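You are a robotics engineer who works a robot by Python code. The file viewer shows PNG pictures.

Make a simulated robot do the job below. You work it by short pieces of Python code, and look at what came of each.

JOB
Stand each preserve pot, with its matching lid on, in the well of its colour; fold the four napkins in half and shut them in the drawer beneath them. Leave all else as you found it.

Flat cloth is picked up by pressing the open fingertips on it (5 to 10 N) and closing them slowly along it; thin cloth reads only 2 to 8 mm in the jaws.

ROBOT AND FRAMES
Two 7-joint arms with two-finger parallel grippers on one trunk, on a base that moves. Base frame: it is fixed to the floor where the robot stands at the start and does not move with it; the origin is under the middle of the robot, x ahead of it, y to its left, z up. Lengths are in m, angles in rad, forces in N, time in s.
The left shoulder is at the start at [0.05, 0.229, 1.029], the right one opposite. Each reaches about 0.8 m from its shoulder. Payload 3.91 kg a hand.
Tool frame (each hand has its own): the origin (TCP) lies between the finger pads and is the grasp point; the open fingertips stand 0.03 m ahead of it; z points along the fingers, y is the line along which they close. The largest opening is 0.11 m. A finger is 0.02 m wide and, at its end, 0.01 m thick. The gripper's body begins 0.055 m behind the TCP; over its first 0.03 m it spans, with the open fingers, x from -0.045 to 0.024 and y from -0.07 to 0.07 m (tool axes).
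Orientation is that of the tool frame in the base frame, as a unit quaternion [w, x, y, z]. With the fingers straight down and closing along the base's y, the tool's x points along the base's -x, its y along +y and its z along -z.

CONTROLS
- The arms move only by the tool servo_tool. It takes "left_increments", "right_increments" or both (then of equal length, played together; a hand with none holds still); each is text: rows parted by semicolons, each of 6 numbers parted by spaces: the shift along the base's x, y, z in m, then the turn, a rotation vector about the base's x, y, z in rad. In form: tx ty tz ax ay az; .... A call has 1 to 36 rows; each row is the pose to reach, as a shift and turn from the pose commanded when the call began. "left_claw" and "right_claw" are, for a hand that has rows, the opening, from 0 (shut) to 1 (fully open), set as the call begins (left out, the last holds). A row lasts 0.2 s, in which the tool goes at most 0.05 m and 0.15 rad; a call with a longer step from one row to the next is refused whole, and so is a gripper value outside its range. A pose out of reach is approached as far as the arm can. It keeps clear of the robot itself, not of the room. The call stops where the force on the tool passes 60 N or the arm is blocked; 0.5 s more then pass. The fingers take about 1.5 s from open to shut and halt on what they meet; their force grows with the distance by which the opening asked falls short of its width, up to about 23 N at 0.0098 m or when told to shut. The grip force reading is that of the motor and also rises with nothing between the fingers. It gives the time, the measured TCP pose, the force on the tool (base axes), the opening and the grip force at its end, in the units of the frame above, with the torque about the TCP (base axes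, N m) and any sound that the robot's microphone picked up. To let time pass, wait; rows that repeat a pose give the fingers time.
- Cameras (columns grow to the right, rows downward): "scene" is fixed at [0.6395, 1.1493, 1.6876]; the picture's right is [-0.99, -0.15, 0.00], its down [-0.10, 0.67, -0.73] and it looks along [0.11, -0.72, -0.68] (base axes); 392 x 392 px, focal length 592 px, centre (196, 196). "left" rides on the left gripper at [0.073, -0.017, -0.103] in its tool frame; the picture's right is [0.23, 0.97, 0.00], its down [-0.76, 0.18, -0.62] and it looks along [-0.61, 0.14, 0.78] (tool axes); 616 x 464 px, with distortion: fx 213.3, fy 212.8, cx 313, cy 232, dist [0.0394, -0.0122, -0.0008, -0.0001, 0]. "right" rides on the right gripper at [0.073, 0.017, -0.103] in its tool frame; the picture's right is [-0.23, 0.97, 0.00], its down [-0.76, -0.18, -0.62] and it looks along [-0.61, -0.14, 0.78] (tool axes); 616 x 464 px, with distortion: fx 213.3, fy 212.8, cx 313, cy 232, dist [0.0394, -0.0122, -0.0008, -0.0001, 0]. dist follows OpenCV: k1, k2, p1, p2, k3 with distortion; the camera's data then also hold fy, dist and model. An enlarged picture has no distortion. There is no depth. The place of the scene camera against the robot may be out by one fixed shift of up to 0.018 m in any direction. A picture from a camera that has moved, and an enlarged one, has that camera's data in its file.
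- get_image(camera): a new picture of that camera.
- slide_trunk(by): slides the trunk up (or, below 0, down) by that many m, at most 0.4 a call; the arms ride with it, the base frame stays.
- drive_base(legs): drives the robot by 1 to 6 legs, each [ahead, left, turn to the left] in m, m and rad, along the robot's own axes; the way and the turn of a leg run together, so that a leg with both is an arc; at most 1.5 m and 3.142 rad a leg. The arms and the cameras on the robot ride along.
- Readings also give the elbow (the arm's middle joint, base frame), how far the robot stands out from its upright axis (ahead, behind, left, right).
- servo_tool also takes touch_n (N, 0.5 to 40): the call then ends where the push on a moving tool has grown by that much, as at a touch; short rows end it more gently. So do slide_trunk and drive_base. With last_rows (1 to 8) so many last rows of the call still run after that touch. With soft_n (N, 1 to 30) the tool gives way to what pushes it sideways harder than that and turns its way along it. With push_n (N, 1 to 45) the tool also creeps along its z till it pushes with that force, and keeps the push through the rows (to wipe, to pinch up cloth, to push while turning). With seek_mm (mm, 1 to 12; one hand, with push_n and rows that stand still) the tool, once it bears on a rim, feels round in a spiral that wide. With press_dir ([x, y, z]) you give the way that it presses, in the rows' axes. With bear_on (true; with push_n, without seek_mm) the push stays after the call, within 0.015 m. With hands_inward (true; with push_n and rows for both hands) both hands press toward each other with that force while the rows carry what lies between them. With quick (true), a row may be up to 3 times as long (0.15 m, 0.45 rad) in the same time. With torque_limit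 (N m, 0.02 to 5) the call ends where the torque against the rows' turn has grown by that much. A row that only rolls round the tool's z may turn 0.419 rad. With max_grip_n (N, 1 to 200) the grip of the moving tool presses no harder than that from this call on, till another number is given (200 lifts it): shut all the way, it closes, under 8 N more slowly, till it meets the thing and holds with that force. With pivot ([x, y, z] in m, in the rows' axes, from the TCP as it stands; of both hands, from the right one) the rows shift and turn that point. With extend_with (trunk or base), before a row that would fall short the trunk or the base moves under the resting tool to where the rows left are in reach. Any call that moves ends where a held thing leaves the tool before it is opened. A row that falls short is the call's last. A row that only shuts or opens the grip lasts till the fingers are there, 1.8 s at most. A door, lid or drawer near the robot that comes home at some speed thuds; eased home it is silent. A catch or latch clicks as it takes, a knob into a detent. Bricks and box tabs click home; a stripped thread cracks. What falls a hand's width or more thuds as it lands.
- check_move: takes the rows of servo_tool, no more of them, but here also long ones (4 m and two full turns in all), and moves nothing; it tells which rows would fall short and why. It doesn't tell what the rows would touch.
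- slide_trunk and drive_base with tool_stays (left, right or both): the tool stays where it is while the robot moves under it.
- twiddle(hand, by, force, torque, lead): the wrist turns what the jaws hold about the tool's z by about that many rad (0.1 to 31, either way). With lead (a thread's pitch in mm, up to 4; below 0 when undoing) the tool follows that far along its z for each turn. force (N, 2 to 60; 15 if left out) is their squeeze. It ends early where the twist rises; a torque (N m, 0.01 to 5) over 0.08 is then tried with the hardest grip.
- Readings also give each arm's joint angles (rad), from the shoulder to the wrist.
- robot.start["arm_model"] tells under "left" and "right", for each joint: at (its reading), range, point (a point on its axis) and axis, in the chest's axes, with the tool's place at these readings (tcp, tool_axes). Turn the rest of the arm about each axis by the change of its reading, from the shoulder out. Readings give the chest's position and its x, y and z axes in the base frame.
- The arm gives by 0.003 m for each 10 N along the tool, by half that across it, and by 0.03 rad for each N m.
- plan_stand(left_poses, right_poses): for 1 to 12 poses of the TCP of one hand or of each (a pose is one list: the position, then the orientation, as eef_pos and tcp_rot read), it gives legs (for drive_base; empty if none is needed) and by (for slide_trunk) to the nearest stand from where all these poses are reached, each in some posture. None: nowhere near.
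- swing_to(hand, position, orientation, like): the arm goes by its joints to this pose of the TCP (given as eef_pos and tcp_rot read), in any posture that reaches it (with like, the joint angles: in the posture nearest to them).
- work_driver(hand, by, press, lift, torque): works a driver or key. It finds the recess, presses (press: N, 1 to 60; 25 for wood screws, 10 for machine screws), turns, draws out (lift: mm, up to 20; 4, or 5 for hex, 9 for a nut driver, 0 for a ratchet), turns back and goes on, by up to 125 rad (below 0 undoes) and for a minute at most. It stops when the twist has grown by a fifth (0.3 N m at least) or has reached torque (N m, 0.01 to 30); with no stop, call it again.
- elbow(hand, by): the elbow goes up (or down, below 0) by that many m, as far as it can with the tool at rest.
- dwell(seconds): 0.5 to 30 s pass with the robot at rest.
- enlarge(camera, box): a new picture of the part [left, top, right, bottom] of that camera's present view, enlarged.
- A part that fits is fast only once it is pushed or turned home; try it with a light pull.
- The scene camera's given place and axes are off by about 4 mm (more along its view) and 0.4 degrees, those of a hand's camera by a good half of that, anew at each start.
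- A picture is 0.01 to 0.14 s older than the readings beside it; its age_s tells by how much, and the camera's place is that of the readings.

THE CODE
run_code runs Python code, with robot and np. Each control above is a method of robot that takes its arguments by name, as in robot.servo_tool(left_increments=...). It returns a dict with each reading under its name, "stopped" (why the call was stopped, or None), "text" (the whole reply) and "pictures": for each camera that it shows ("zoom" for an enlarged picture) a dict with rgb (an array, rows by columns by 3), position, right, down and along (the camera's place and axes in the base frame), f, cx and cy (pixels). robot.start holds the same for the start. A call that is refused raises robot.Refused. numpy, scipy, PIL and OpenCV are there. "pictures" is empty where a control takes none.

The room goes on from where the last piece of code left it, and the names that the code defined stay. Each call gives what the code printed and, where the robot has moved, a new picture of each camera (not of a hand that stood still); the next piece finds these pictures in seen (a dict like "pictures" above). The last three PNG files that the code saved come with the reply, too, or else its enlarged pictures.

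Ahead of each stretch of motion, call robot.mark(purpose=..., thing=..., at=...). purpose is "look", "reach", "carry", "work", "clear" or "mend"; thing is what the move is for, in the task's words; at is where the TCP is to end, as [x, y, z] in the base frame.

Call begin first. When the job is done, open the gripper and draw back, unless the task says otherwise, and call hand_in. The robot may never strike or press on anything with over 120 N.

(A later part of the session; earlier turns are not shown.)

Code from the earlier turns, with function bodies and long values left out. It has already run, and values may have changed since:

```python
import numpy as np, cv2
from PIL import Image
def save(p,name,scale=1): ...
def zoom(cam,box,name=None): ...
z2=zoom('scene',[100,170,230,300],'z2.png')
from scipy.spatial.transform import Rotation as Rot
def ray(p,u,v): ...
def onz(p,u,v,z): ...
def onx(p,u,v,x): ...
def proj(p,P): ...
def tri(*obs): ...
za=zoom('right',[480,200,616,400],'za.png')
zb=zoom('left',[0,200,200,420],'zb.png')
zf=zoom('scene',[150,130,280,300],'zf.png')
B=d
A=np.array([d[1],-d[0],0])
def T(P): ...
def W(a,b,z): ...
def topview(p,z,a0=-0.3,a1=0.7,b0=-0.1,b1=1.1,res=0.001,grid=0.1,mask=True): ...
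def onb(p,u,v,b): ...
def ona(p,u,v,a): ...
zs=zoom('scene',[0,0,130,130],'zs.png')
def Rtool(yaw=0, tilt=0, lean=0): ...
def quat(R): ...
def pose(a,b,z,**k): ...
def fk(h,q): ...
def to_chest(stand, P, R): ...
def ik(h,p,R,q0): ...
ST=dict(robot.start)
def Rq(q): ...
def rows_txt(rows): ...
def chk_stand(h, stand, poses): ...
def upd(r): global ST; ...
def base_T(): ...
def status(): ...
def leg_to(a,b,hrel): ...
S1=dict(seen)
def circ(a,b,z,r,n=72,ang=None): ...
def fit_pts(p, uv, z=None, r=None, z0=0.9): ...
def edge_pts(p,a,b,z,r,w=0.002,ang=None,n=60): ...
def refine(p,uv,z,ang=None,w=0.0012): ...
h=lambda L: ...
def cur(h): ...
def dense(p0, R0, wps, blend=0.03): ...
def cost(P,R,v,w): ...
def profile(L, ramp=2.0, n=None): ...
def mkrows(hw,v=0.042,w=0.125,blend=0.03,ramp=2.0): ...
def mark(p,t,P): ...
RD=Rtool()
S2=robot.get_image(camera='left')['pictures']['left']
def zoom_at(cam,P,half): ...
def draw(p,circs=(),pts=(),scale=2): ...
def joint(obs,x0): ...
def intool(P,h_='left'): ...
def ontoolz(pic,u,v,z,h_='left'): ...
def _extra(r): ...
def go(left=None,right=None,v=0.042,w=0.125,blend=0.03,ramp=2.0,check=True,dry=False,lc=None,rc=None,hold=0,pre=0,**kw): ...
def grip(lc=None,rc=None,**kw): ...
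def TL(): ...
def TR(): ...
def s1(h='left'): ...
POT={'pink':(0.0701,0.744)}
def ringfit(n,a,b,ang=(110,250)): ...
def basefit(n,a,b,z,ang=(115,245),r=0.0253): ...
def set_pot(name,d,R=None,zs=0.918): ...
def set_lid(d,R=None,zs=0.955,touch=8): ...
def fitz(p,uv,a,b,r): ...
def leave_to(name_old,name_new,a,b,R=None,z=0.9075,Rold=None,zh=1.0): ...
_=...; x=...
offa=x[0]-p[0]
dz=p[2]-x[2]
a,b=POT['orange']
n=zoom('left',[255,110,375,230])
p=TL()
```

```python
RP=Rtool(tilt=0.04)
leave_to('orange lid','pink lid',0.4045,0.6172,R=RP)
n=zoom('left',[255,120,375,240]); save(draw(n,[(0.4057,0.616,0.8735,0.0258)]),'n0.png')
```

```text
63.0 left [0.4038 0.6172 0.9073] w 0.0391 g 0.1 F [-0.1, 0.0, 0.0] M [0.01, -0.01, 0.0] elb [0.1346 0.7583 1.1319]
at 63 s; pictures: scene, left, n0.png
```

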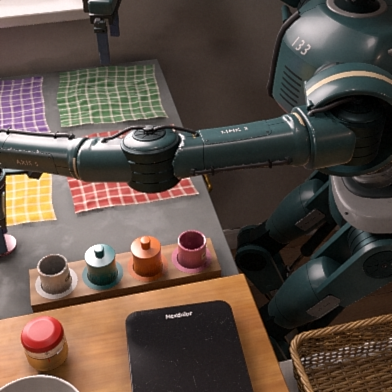

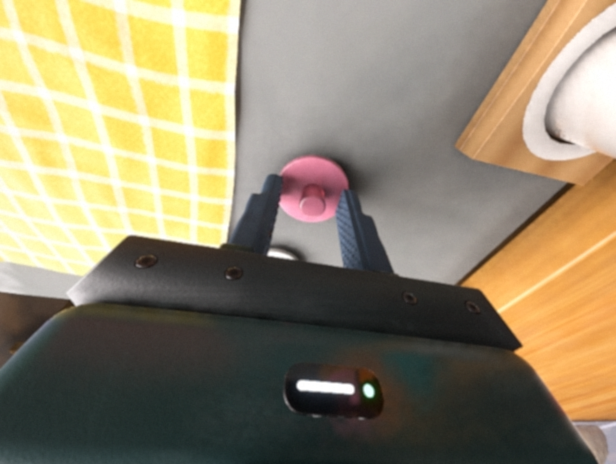

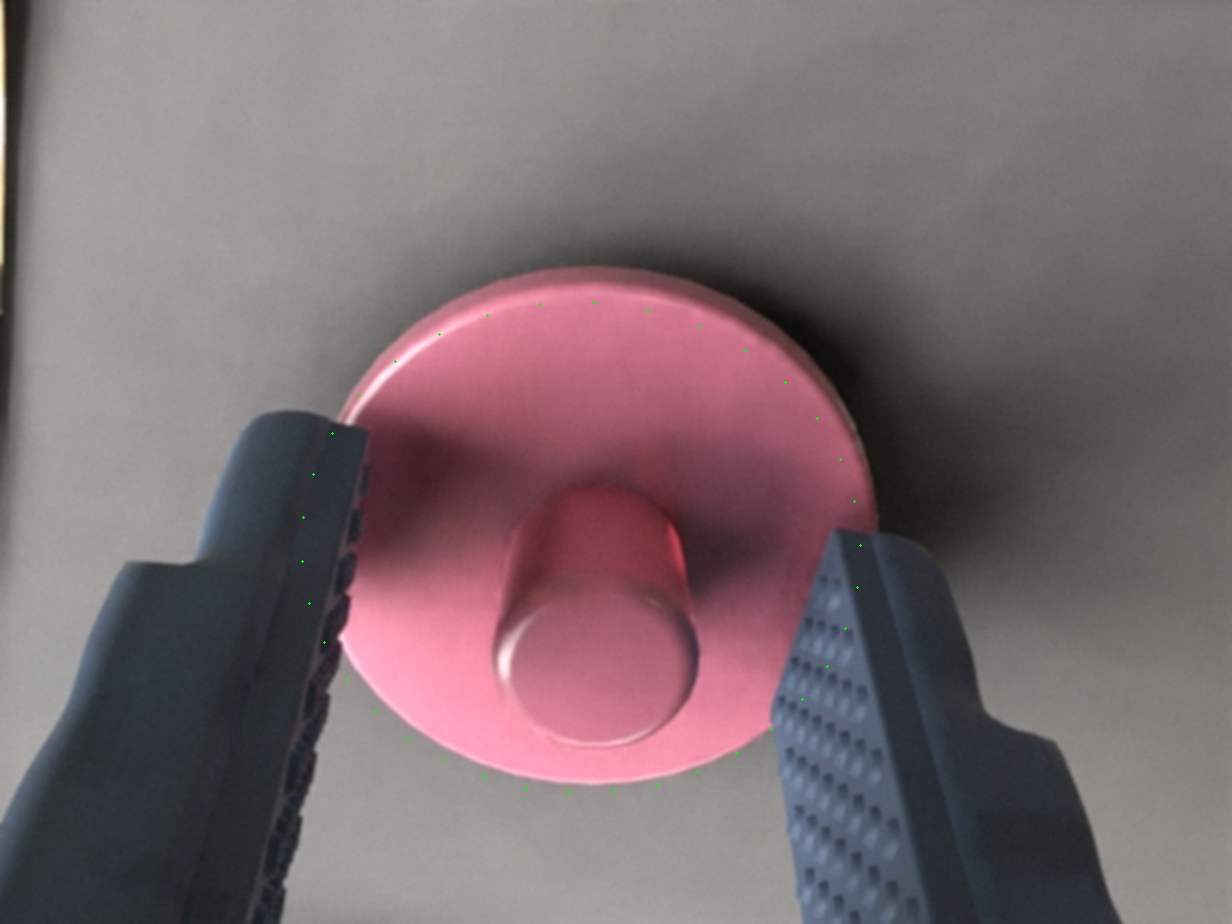

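```python
x,_=fit_pts(n,h([(350,410),(430,327),(520,288),(595,278),(710,303),(815,380),(872,495),(740,748),(595,784),(450,750),(370,685)]),r=0.0258,z0=0.874); print(x,_)
grip(lc=0.0); s1(); p=TL(); offa=x[0]-p[0]; dz=p[2]-x[2]; print(offa,dz)
a,b=POT['pink']
mark('carry','pink lid',W(a-offa,b+0.002,0.966))
go(left=[(W(p[0]-0.005,p[1],0.96),RP),(W(0.15,0.66,1.01),RP),(W(a-offa,b+0.002,1.012),RP),(W(a-offa,b+0.002,0.985),RP)],blend=0.025); s1()
n=zoom('left',[255,110,375,230]); p=TL()
save(draw(n,[(a,b,0.883,0.036),(a,b,0.9275,0.025),(p[0]+offa,p[1]-0.002,p[2]-dz,0.0258)]),'n1.png')
```

```text
[0.4033 0.6167 0.8748] 0.00014350799662998098
63.8 left [0.4038 0.6175 0.9073] w 0.0163 g 23.0 F [-0.2, 0.4, -0.1] M [-0.01, 0.0, 0.0] elb [0.1346 0.7583 1.1319]
-0.00048765968046415864 0.032522737066942864
66.8 left [0.0707 0.7463 0.9846] w 0.016 g 22.7 F [-0.2, -0.1, -0.5] M [0.01, -0.03, 0.0] elb [-0.013   1.0382  1.1631]
at 67 s; pictures: scene, left, n1.png
```

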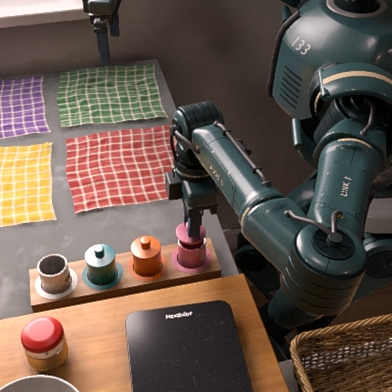

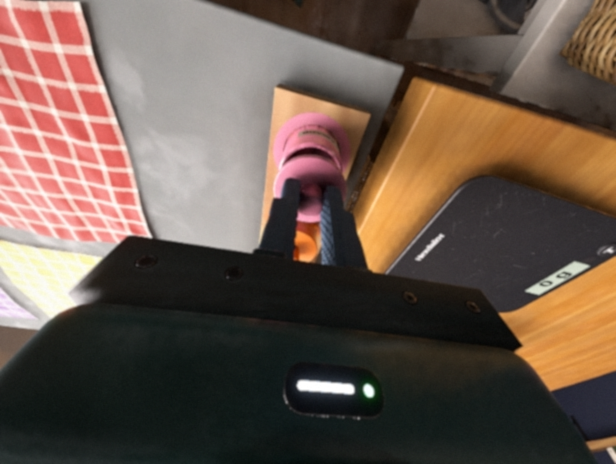

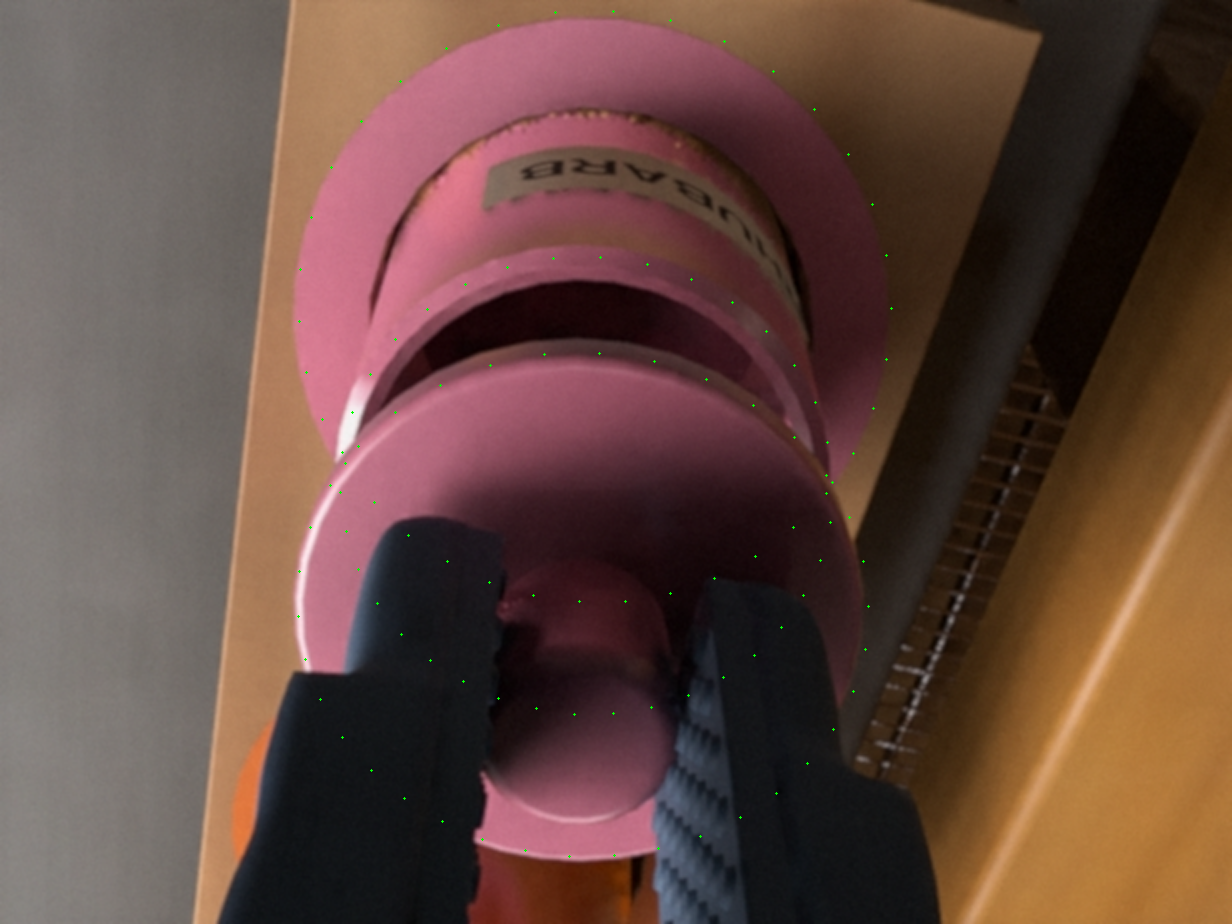

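```python
set_lid((-0.0013,-0.0004),R=RP)
p=TL(); RW=Rtool(tilt=0.55)
if p[2]<0.967:
    mark('clear','pink lid',W(p[0],p[1],1.0))
    grip(lc=0.36)
    mark('reach','white lid',W(0.482,0.6015,0.908))
    go(left=[(W(p[0],p[1],1.005),RP),(W(0.2,0.66,1.005),Rtool(tilt=0.15)),(W(0.462,0.6015,0.965),RW),(W(0.482,0.6015,0.908),RW)],blend=0.025); s1()
    n=zoom('left',[255,120,375,240]); save(draw(n,[(0.495,0.600,0.8745,0.0258)]),'n0.png')
```

```text
>> ["stopped in row 6 (left hand): the force on the tool changed by as much as was asked; the commanded pose now lies on the row's line, as far along as the tool got"]
68.6 left [0.0695 0.7455 0.9648] w 0.016 g 22.4 F [-0.3, -0.3, 1.5] M [0.02, -0.03, 0.0] elb [-0.0113  1.0376  1.1579]
72.9 left [0.482  0.6018 0.908 ] w 0.0391 g 0.0 F [-0.3, -0.3, -0.1] M [0.02, -0.05, 0.04] elb [0.1335 0.7632 1.12  ]
at 73 s; pictures: scene, left, n0.png
```

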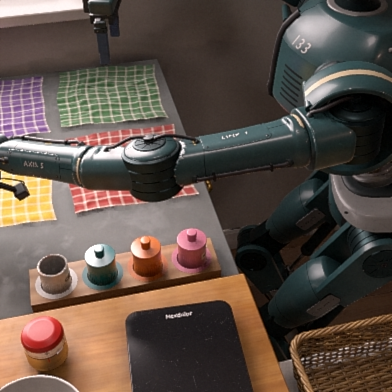

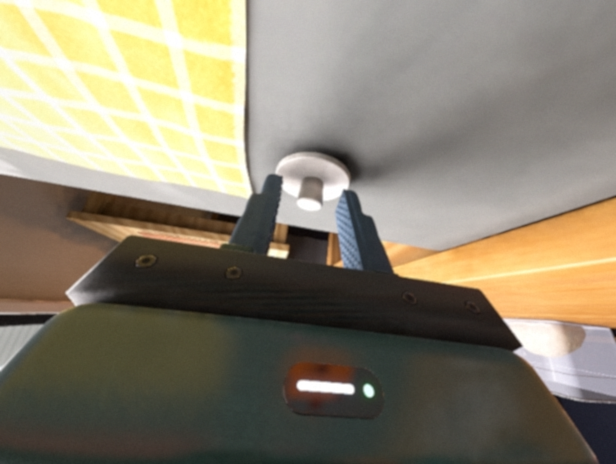

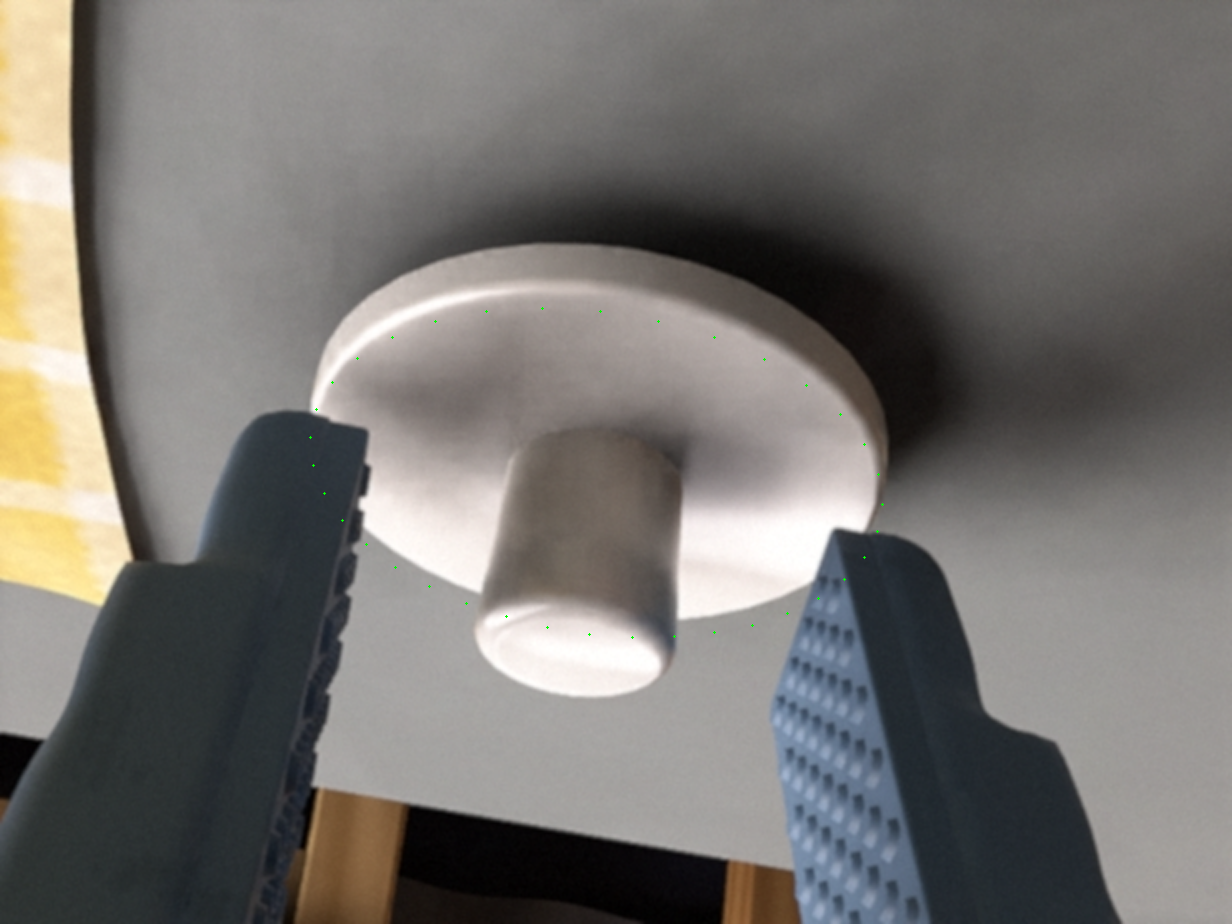

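```python
wpts=h([(314,405),(360,340),(450,295),(550,283),(660,295),(780,350),(860,430),(880,490),(810,585),(690,618),(470,592),(370,530)])
x,_=fit_pts(n,wpts,r=0.0258,z0=0.874); print(x,_)
grip(lc=0.0); s1(); p=TL(); offa=x[0]-p[0]; dz=p[2]-x[2]; print(offa,dz)
a,b=POT['white']
mark('carry','white lid',W(a-offa,b+0.002,0.966))
go(left=[(W(p[0]-0.015,p[1],0.99),RW),(W(a-offa,b+0.002,1.01),RW),(W(a-offa,b+0.002,0.985),RW)],blend=0.02); s1()
n=zoom('left',[255,100,375,220]); p=TL()
save(draw(n,[(a,b,0.883,0.036),(a,b,0.9275,0.025),(p[0]+offa,p[1]-0.002,p[2]-dz,0.0258)]),'n1.png')
```

```text
[0.4948 0.5997 0.8728] 0.00021766111289430248
73.6 left [0.4821 0.6017 0.908 ] w 0.0163 g 23.4 F [0.0, -0.5, 0.0] M [0.04, -0.02, 0.06] elb [0.1335 0.7632 1.12  ]
0.012675713648550635 0.03519536193803818
76.0 left [0.2985 0.7435 0.9846] w 0.0163 g 23.1 F [-0.3, -0.5, -0.8] M [0.04, -0.06, 0.04] elb [0.0388 0.9965 1.169 ]
at 76 s; pictures: scene, left, n1.png
```

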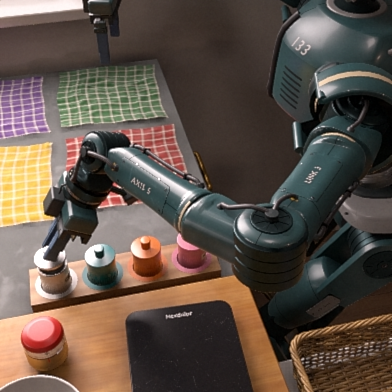

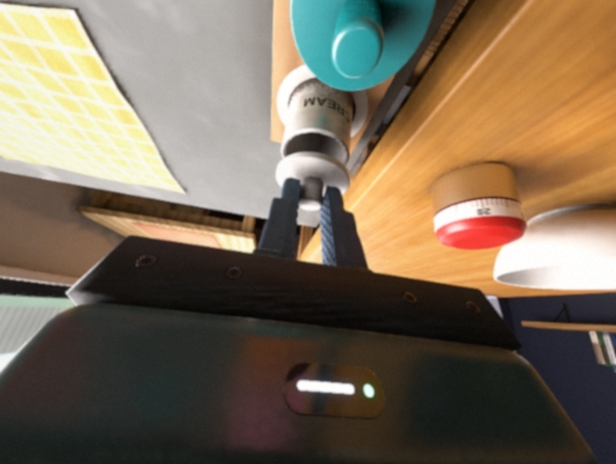

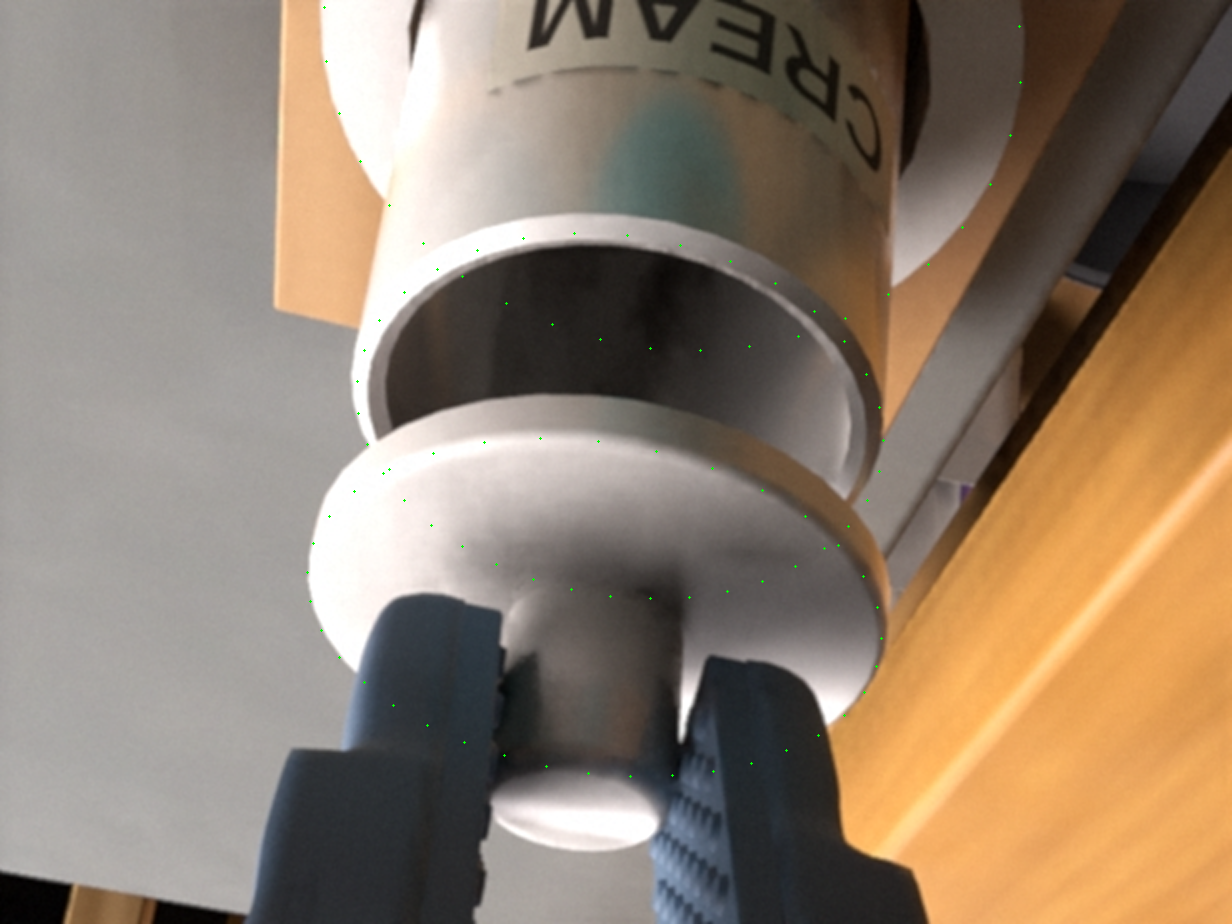

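```python
set_lid((0.0,-0.0001),R=RW)
p=TL()
if p[2]<0.9685:
    mark('clear','white lid',W(p[0],p[1],0.967))
    grip(lc=0.36); s1()
S3=robot.get_image(camera='right')['pictures']['right']
save(topview(S1['right'],0.869,a0=-0.05,a1=0.62,b0=-0.08,b1=0.65,res=0.0006,grid=0.05),'t.png')
sz=zoom('scene',[20,200,230,320],'n0.png')
```

```text
>> ["stopped in row 6 (left hand): the force on the tool changed by as much as was asked; the commanded pose now lies on the row's line, as far along as the tool got"]
77.9 left [0.2993 0.7426 0.9654] w 0.0163 g 23.1 F [-0.3, -0.2, 2.3] M [0.04, -0.13, 0.05] elb [0.0409 0.9958 1.1631]
78.8 left [0.2997 0.7434 0.965 ] w 0.0394 g 0.0 F [-0.1, -0.4, -0.4] M [0.04, -0.04, 0.05] elb [0.0416 0.9953 1.1631]
at 79 s; pictures: scene, left, t.png, n0.png
```

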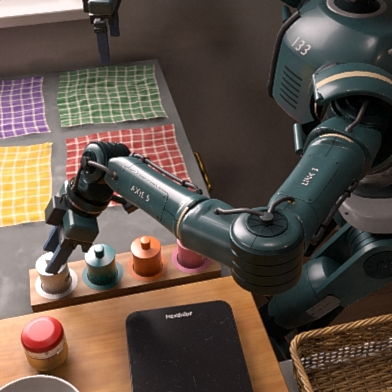

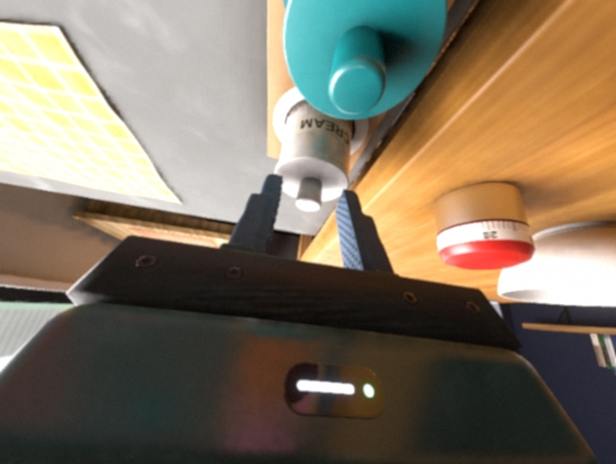

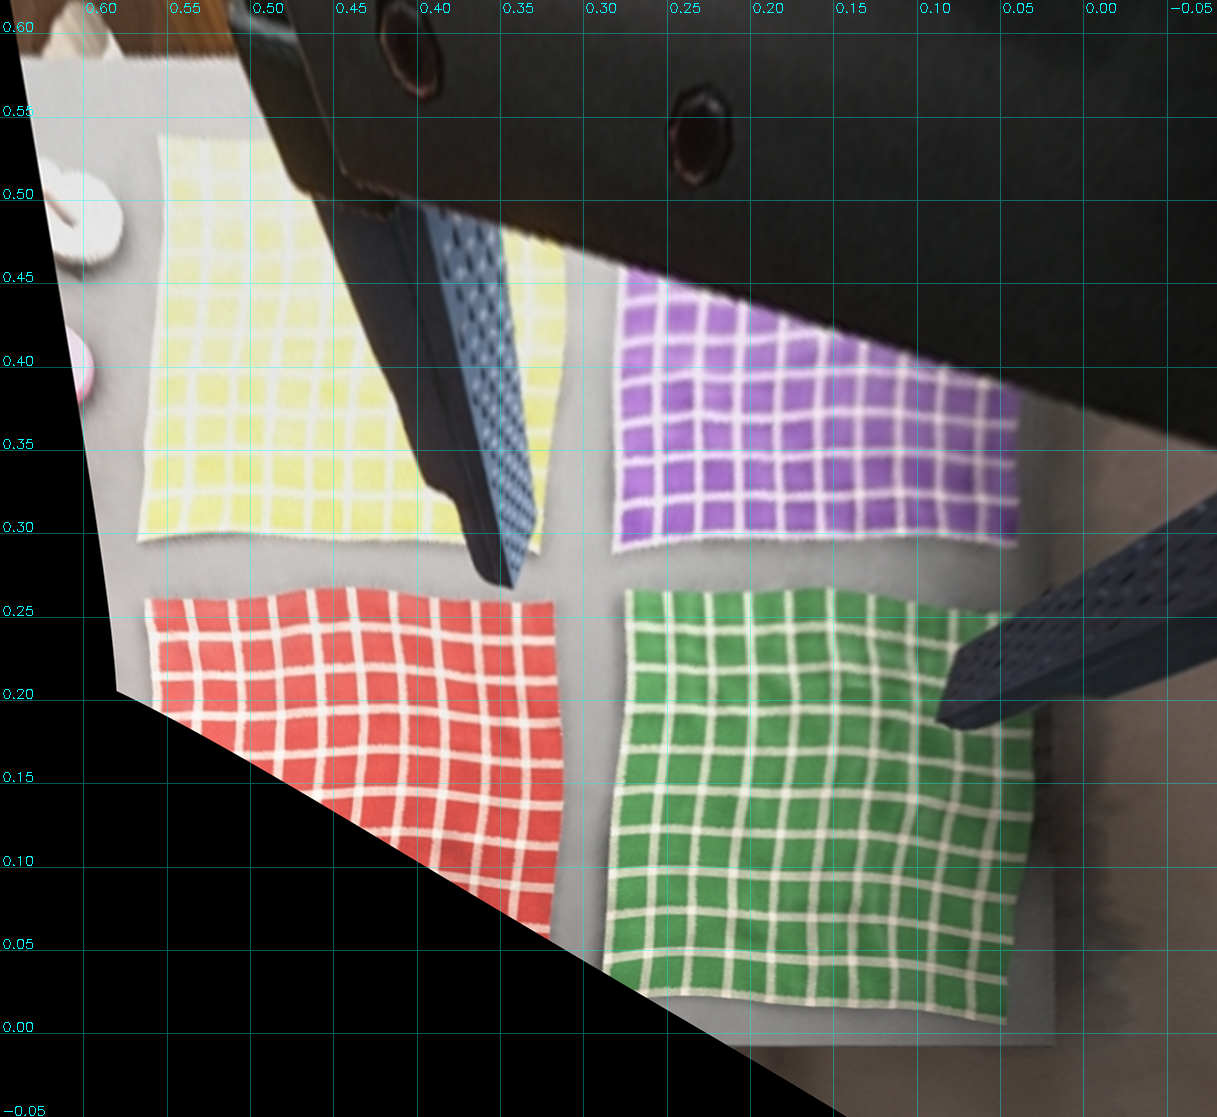

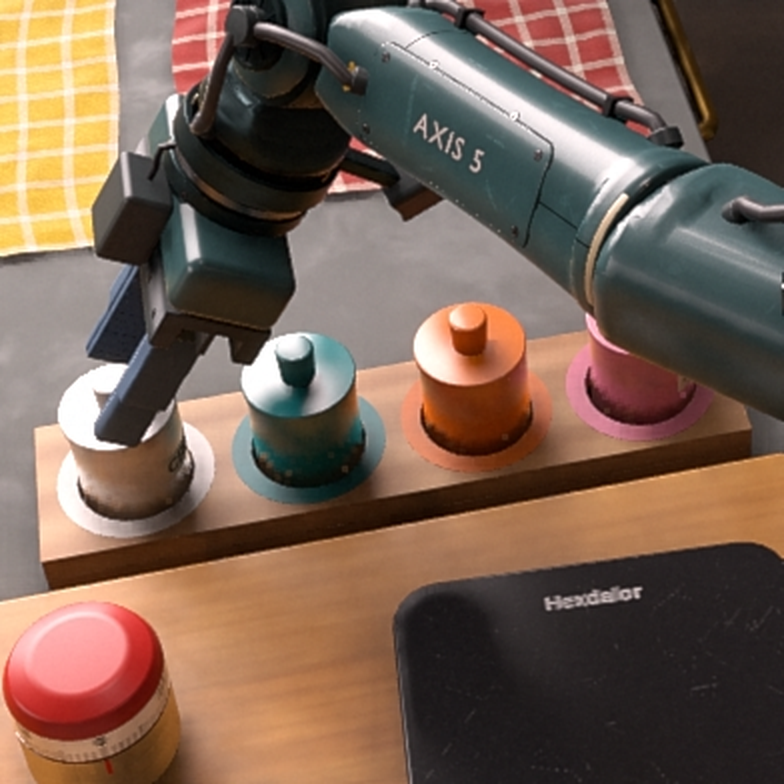

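```python
zr=zoom('scene',[200,90,392,392],'n0.png')
rs=zoom('right',[20,200,170,340]); save(rs,'n1.png',2)
rw=zoom('right',[0,0,240,200]); save(rw,'n2.png',2)
status()
```

```text
t 78.8 stopped None base (array([-0.2928,  0.5732]), np.float64(-0.3095522264525171)) chest z 1.1419 out [0.55, 0.3, 0.57, 0.45]
  left tcp [0.2997 0.7434 0.965 ] elbow [0.0416 0.9953 1.1631] w 0.0394 g 0.0 F [-0.1, -0.4, -0.4] q [1.758, 1.162, -1.845, 1.941, 1.091, -1.216, 1.199]
  right tcp [0.1361 0.2639 1.0704] elbow [-0.1154  0.1095  1.2109] w 0.1102 g 0.1 F [0.1, -0.7, 0.3] q [1.833, 0.593, -1.58, 1.499, -1.356, 1.728, -2.222]
at 79 s; pictures: n0.png, n1.png, n2.png
```

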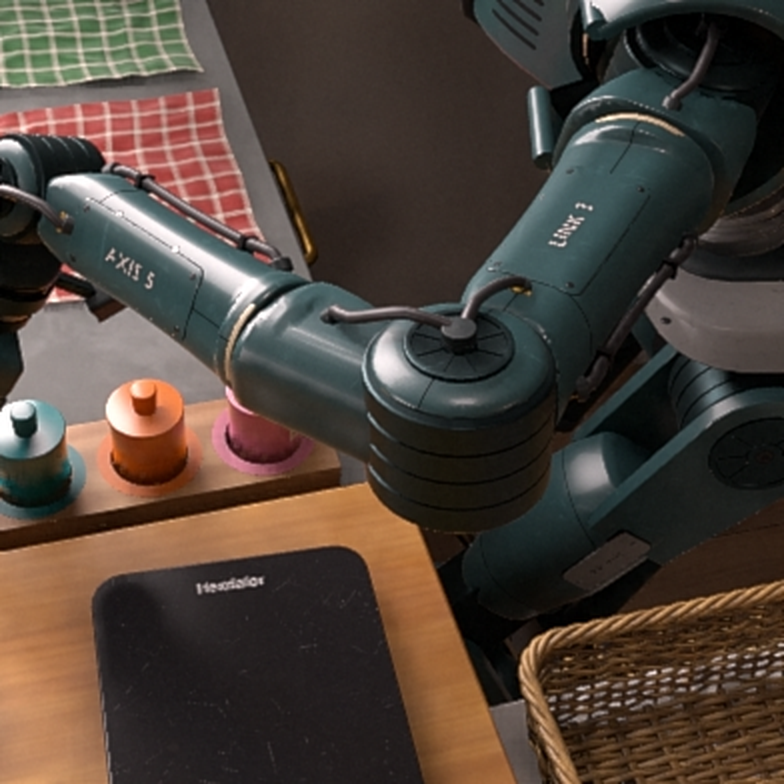

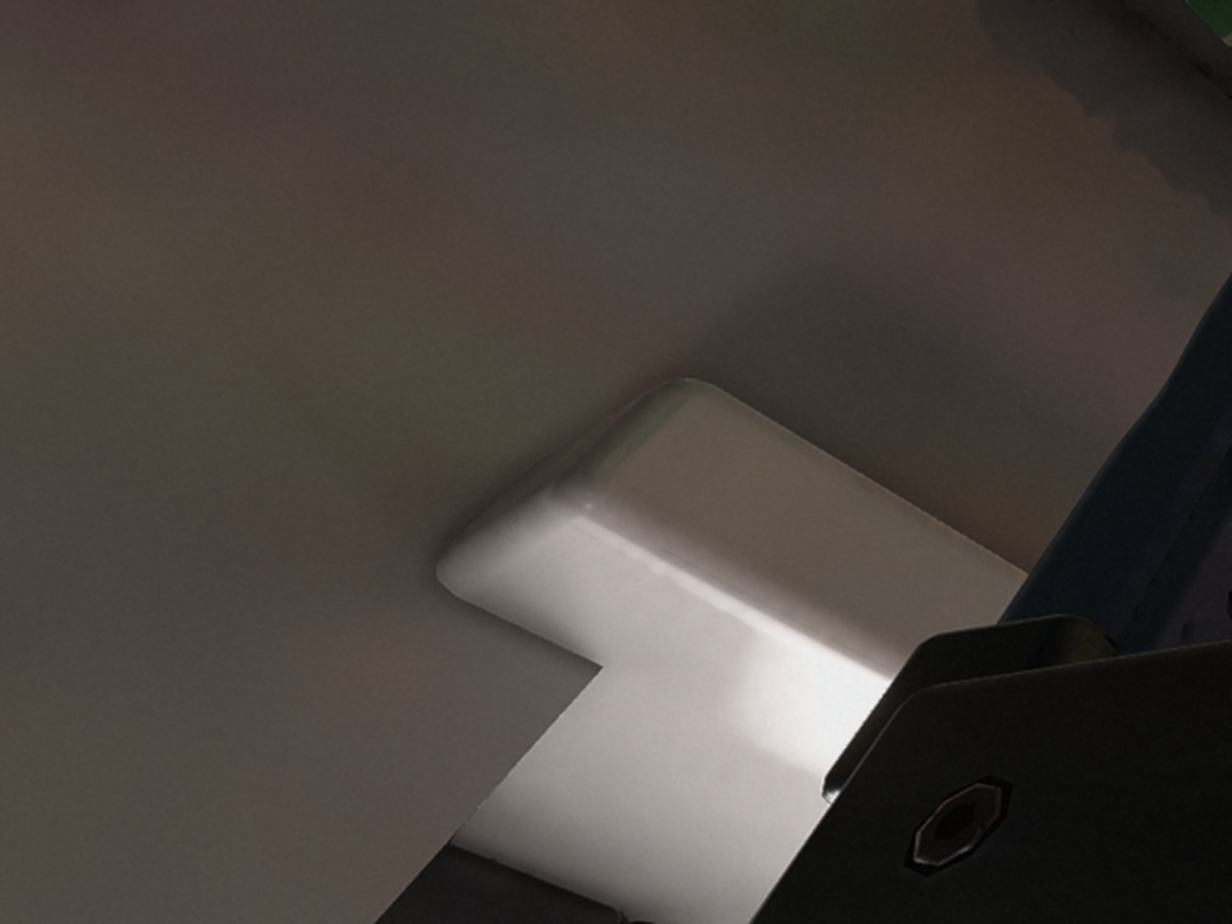

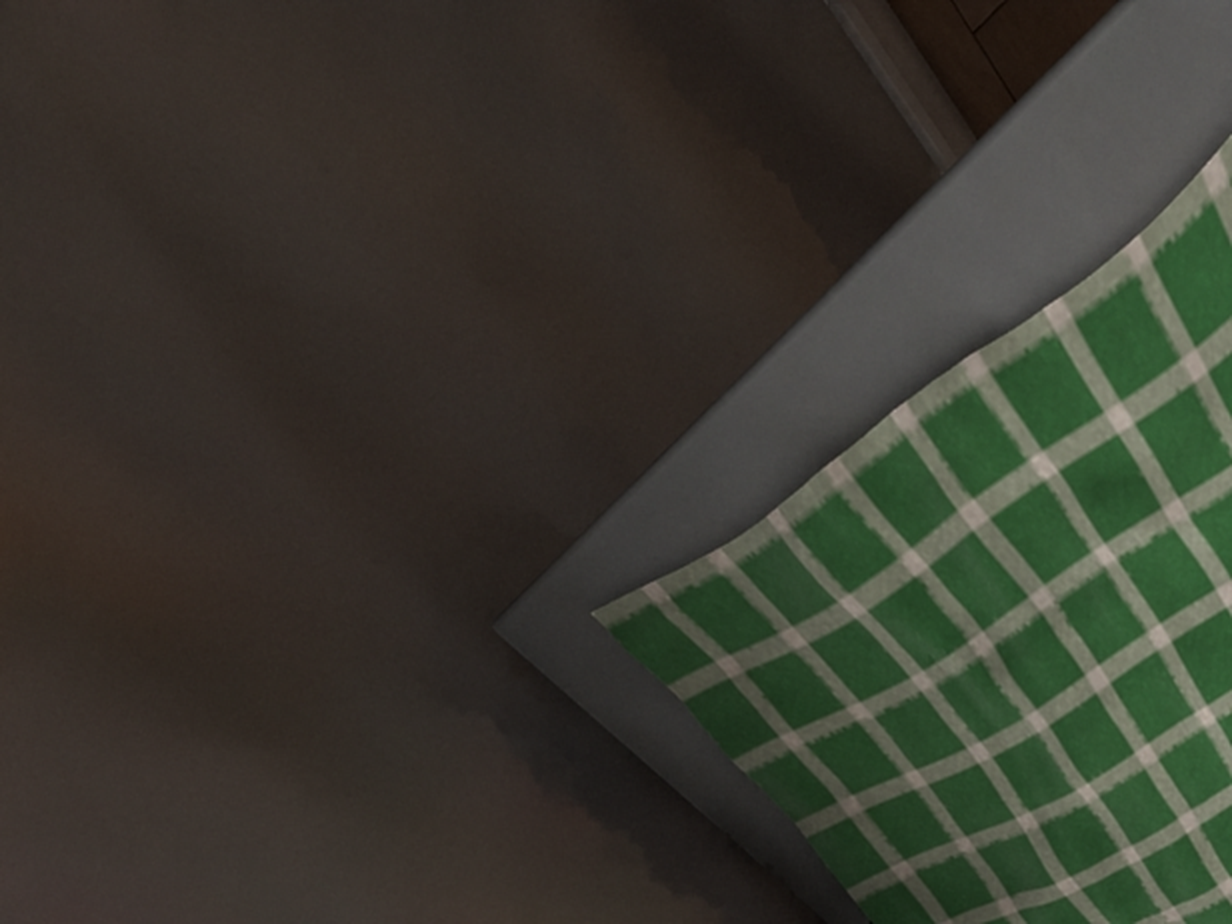

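```python
status()
SOFF=W(0.0115,0.0155,0)-W(0,0,0)
def sc(p): q=dict(p); q['position']=np.array(p['position'])-SOFF; return q
X,res=tri((rs,690/2,378/2),(sc(zs),672/2,97/2)); print('sill lower corner',T(X),res)
X,res=tri((rs,575/2,500/2),(sc(zs),672/2,35/2)); print('sill upper corner',T(X),res); zsill=X[2]
print('wall at sill',T(onz(rs,602/2,666/2,zsill)),T(onz(rs,450/2,590/2,zsill)))
print('table corner',T(onz(rw,493/2,628/2,0.865)),T(onz(rw,1120/2,10/2,0.865)))
print('skirt',T(onz(rw,890/2,3/2,0.0)),T(onz(rw,978/2,138/2,0.0)))
X,res=tri((za,364,104),(sc(z2),665/2,122/2)); print('handle left end',T(X),res)
for z in (0.78,0.79,0.8): print(z,T(onz(sc(zf),310/2,108/2,z)),T(onz(sc(zf),373/2,272/2,z)))
# robot's front, in its middle plane and side planes
def robot_plane(p,u,v,st,y):
    c=np.array(st[:2]); hh=st[2]; ex=np.array([np.cos(hh),np.sin(hh),0]); ey=np.array([-np.sin(hh),np.cos(hh),0])
    o,d=ray(p,u,v); t=(y-(o-np.r_[c,0])@ey)/(d@ey); P=o+t*d-np.r_[c,0]; return np.array([P@ex,P@ey,P[2]])
st=ST['robot x, y, heading']
for nm,(u,v) in dict(knee=(465,570),thigh=(590,435),hip=(690,355),waist=(645,310),chest=(465,10),pipe=(530,100)).items():
    print(nm,[robot_plane(sc(zr),u/2,v/2,st,y) for y in (0,0.06)])
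print('drawer front',[ona(za,u,v,0.008) for u,v in [(320,95),(590,5),(390,190),(614,130)]])
print('table front',[ona(za,u,v,-0.008) for u,v in [(400,195),(610,135),(420,222),(610,168)]])
print('drawer right end',[ona(zb,u,v,0.008) for u,v in [(90,185),(20,240),(60,255)]])
save(S2,'n0.png',1)
```

```text
t 78.8 stopped None base (array([-0.2928,  0.5732]), np.float64(-0.3095522264525171)) chest z 1.1419 out [0.55, 0.3, 0.57, 0.45]
  left tcp [0.2997 0.7434 0.965 ] elbow [0.0416 0.9953 1.1631] w 0.0394 g 0.0 F [-0.1, -0.4, -0.4] q [1.758, 1.162, -1.845, 1.941, 1.091, -1.216, 1.199]
  right tcp [0.1361 0.2639 1.0704] elbow [-0.1154  0.1095  1.2109] w 0.1102 g 0.1 F [0.1, -0.7, 0.3] q [1.833, 0.593, -1.58, 1.499, -1.356, 1.728, -2.222]
sill lower corner [0.1036 0.0214 1.0061] [0.0015, 0.0015]
sill upper corner [0.1027 0.0368 1.0397] [0.0017, 0.0017]
wall at sill [0.1257 0.0019 1.0397] [0.1034 0.0024 1.0397]
table corner [-0.0081  0.0144  0.865 ] [-0.0078  0.2636  0.865 ]
skirt [-0.3329 -0.003   0.    ] [-0.2384 -0.003   0.    ]
handle left end [-0.0383  0.4755  0.784 ] [0.0031, 0.0031]
0.78 [-0.0414  0.3309  0.78  ] [-0.0406  0.4639  0.78  ]
0.79 [-0.0383  0.343   0.79  ] [-0.0376  0.4745  0.79  ]
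0.8 [-0.0353  0.3551  0.8   ] [-0.0346  0.4852  0.8   ]
knee [array([0.1078, 0.    , 0.3757]), array([0.1158, 0.06  , 0.4565])]
thigh [array([0.0092, 0.    , 0.5955]), array([0.0233, 0.06  , 0.6627])]
hip [array([-0.0632,  0.    ,  0.7083]), array([-0.0446,  0.06  ,  0.7686])]
waist [array([-0.0152,  0.    ,  0.7607]), array([0.0005, 0.06  , 0.8178])]
chest [array([0.1649, 0.    , 1.058 ]), array([0.1694, 0.06  , 1.0968])]
pipe [array([0.1082, 0.    , 0.9787]), array([0.1162, 0.06  , 1.0224])]
drawer front [array([0.008 , 0.4784, 0.7272]), array([0.008 , 0.643 , 0.7382]), array([0.008 , 0.4637, 0.8222]), array([0.008 , 0.578 , 0.8281])]
table front [array([-0.008 ,  0.4609,  0.8357]), array([-0.008 ,  0.5654,  0.8383]), array([-0.008 ,  0.4577,  0.8561]), array([-0.008 ,  0.5497,  0.8564])]
drawer right end [array([0.008 , 0.0574, 0.7468]), array([0.008 , 0.0537, 0.8128]), array([0.008 , 0.1291, 0.8348])]
at 79 s; pictures: n0.png
```

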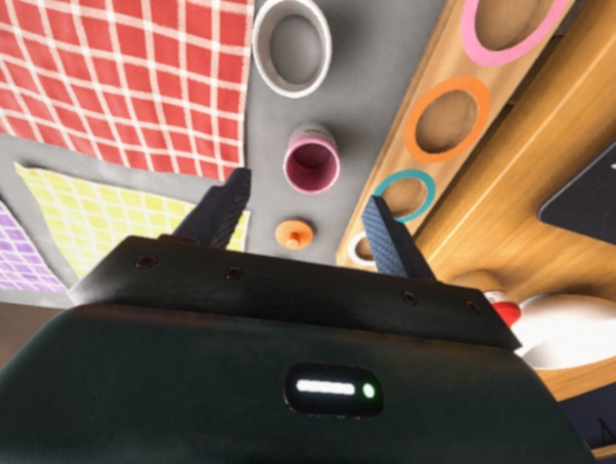

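```python
st1=[0.4987,0.148,0.082]
for nm,(u,v) in dict(waist=(321,190),waist2=(326,208),chest=(257,90),chestlow=(285,125),thigh=(305,245)).items():
    print(nm,[robot_plane(sc(S1['scene']),u,v,st1,y) for y in (0,0.05)])
im=Image.fromarray(S1['scene']['rgb']).crop((220,60,392,340)).resize((172*4,280*4),Image.LANCZOS); im.save('n0.png')
def chk2(stand,**hands):
    C=np.array(ST['chest position']); RC=Rot.from_matrix(np.array(ST['chest axes']).T); args={}
    for h_,poses in hands.items():
        p0,R0=cur(h_); rows=[]
        for P,R in poses:
            p,Rr=to_chest(stand,P,R); rows.append(np.r_[C+RC.apply(p)-p0,(RC*Rr*R0.inv()).as_rotvec()])
        args[h_+'_increments']=rows_txt(rows)
    return robot.check_move(**args)['text']
RY=Rtool(yaw=-np.pi/2)
def RYt(t): return Rtool(yaw=-np.pi/2,lean=t)
print(RY.as_matrix().T@np.c_[A,B,[0,0,1]])
for sep in (0.17,0.19,0.21):
    c=0.44
    print(sep,chk2((-0.45,0.50,0,1.16),left=[(W(0.137,c+sep/2,1.05),RY),(W(0.137,c+sep/2,0.895),RY)],right=[(W(0.137,c-sep/2,1.05),RY),(W(0.137,c-sep/2,0.895),RY)]))
sep=0.19
for c in (0.59,0.33):
  for t in (0,0.4):
    seq=[(0.137,0.44,1.03,0),(-0.04,c,1.03,0),(-0.04,c,0.88,0),(-0.15,c,0.78,t)]
    print(c,t,chk2((-0.45,0.50,0,1.16),left=[(W(a,b+sep/2,z),RYt(tt)) for a,b,z,tt in seq],right=[(W(a,b-sep/2,z),RYt(tt)) for a,b,z,tt in seq]))
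for ax in (-0.62,-0.66):
    print('handle',ax,chk2((ax,0.50,0,1.15),right=[(W(-0.1,0.41,0.85),RYt(0.9)),(W(-0.051,0.41,0.796),RYt(0.9)),(W(-0.301,0.41,0.796),RYt(0.9))]))
for t in (0.55,0.65):
    seq=[(0.2,1.0),(0.315-0.03*np.sin(t),0.9)]
    print('drag',t,chk2((-0.42,0.47,0,1.15),left=[(W(a,0.54,z),RYt(t)) for a,z in seq],right=[(W(a,0.35,z),RYt(t)) for a,z in seq]))
```

```text
waist [array([ 0.0086, -0.    ,  0.8217]), array([0.0193, 0.05  , 0.8664])]
waist2 [array([-0.0101,  0.    ,  0.7685]), array([0.0016, 0.05  , 0.816 ])]
chest [array([ 0.1646, -0.    ,  1.0693]), array([0.1673, 0.05  , 1.1013])]
chestlow [array([0.1036, 0.    , 0.9906]), array([0.1094, 0.05  , 1.0266])]
thigh [array([0.021 , 0.    , 0.6441]), array([0.0311, 0.05  , 0.698 ])]
[[-0.  1.  0.]
 [ 1.  0.  0.]
 [ 0.  0. -1.]]
0.17 every row is in reach
0.19 every row is in reach
0.21 every row is in reach
0.59 0 every row is in reach
0.59 0.4 every row is in reach
0.33 0 every row is in reach
0.33 0.4 every row is in reach
handle -0.62 every row is in reach
handle -0.66 every row is in reach
drag 0.55 every row is in reach
drag 0.65 every row is in reach
at 79 s; pictures: scene, n0.png
```

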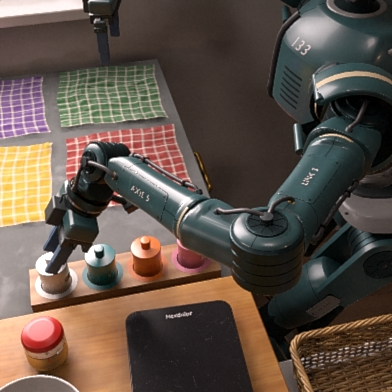

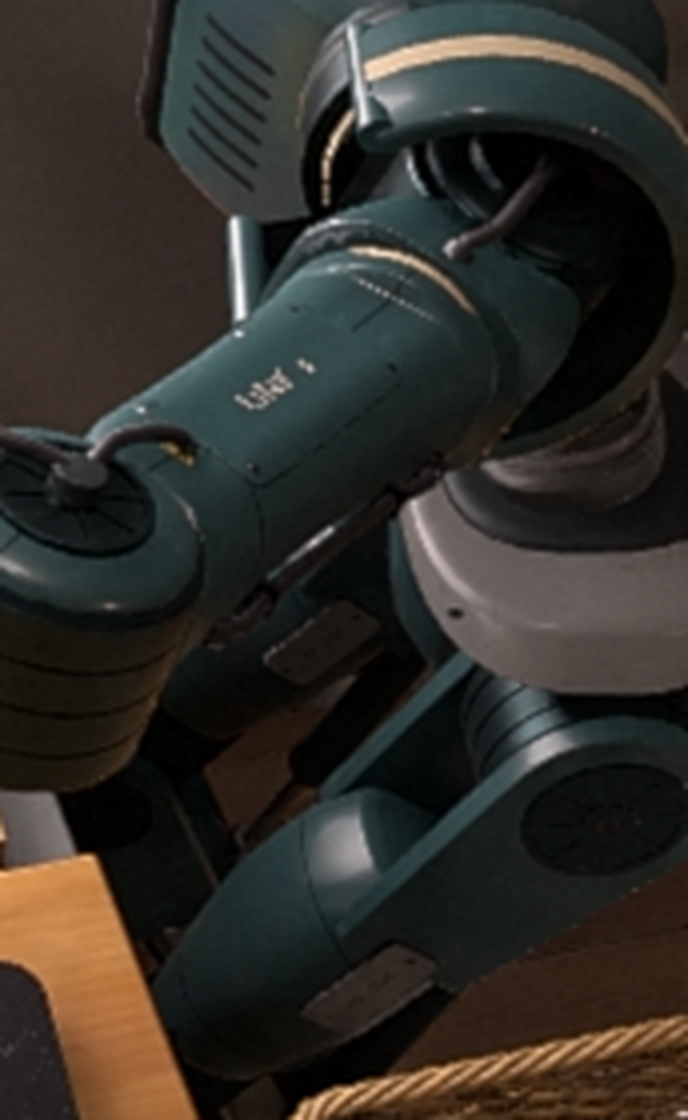

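```python
def RB(x,y,z):
    bx,by,bh=ST['robot x, y, heading']; c,s=np.cos(bh),np.sin(bh); return np.array([bx+c*x-s*y,by+s*x+c*y,z])
(_,_),bh=base_T(); p=TL()
Rtr=Rtool(yaw=-np.pi/2+bh)
mark('clear','white lid',RB(0.53,0.14,1.06))
go(left=[(W(p[0]-0.012,p[1],1.03),RW),(RB(0.53,0.14,1.06),Rtr)],right=[(RB(0.48,-0.11,1.04),Rtr)],w=0.14,lc=0.40,rc=0.32); status()
mark('reach','drawer',W(-0.051,0.41,0.796))
r=upd(robot.drive_base(legs=[leg_to(-0.63,0.51,0.0)])); _extra(r); status()
```

```text
t 82.9 stopped None base (array([-0.2928,  0.5732]), np.float64(-0.3095522264525171)) chest z 1.1422 out [0.58, 0.3, 0.42, 0.43]
  left tcp [0.2537 0.5451 1.06  ] elbow [0.1225 0.8153 1.22  ] w 0.0442 g 0.2 F [0.0, -0.3, 0.3] q [1.859, 0.496, -1.676, 1.368, 1.817, -1.648, -0.703]
  right tcp [0.131  0.3221 1.04  ] elbow [-0.0995  0.1279  1.2189] w 0.035 g 0.1 F [0.1, -0.7, -0.1] q [1.854, 0.51, -1.682, 1.597, -1.323, 1.592, -0.496]
t 85.2 stopped None base (array([-0.6365,  0.5074]), np.float64(0.0044477735474828806)) chest z 1.1424 out [0.59, 0.3, 0.43, 0.43]
  left tcp [-0.1047  0.6509  1.0597] elbow [-0.3123  0.868   1.2201] w 0.0442 g 0.1 F [-0.2, -0.2, 0.1] q [1.859, 0.496, -1.676, 1.368, 1.817, -1.648, -0.702]
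  right tcp [-0.1542  0.4004  1.0396] elbow [-0.3149  0.1449  1.2181] w 0.035 g 0.1 F [0.7, -0.7, -0.4] q [1.854, 0.511, -1.682, 1.599, -1.325, 1.59, -0.496]
at 85 s; pictures: scene, right, left
```

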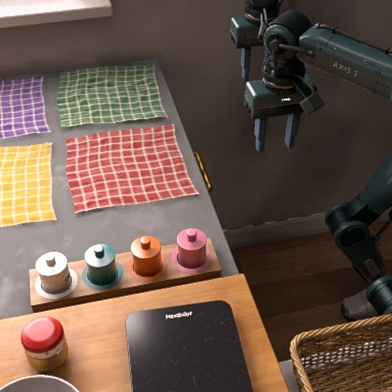

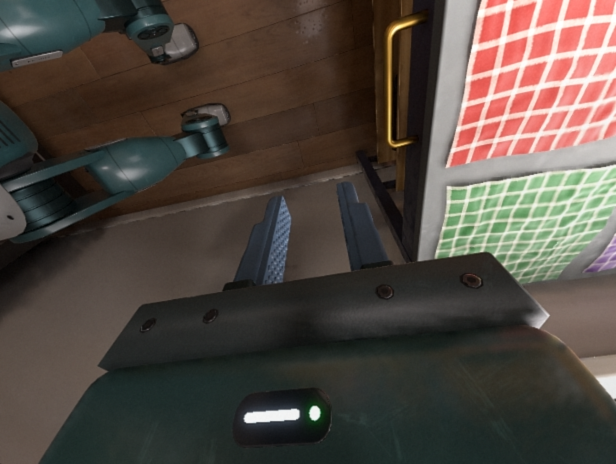

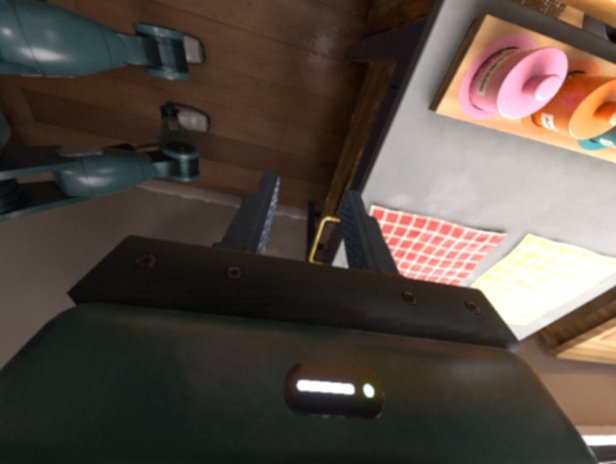

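```python
S4=dict(seen)
hr=zoom('right',[330,0,510,160]); save(hr,'n0.png',2)
hl=zoom('left',[290,200,370,280]); save(hl,'n1.png',2)
hs=zoom('scene',[170,140,235,205],'n2.png')
def inrobot(P):
    bx,by,bh=ST['robot x, y, heading']; c,s=np.cos(bh),np.sin(bh); d=np.array(P)-[bx,by,0]; return np.array([c*d[0]+s*d[1],-s*d[0]+c*d[1],d[2]])
for nm,(l_,r_) in dict(kneeR=((197,165),(227,140)),footR=((210,122),(230,115)),hipR=((5,192),(52,208)),thighR=((62,180),(95,175)),footL=((204,52),(198,42))).items():
    X,res=tri((S4['left'],)+l_,(S4['right'],)+r_); print(nm,inrobot(X),res)
```

```text
kneeR [ 0.1825 -0.1674  0.4161] [0.0025, 0.0025]
footR [ 0.0709 -0.145  -0.0138] [0.0029, 0.0029]
hipR [-0.0651 -0.1468  0.7596] [0.0064, 0.0064]
thighR [ 0.0266 -0.116   0.7196] [0.0024, 0.0024]
footL [ 0.0599  0.1204 -0.0385] [0.003, 0.003]
at 85 s; pictures: n0.png, n1.png, n2.png
```

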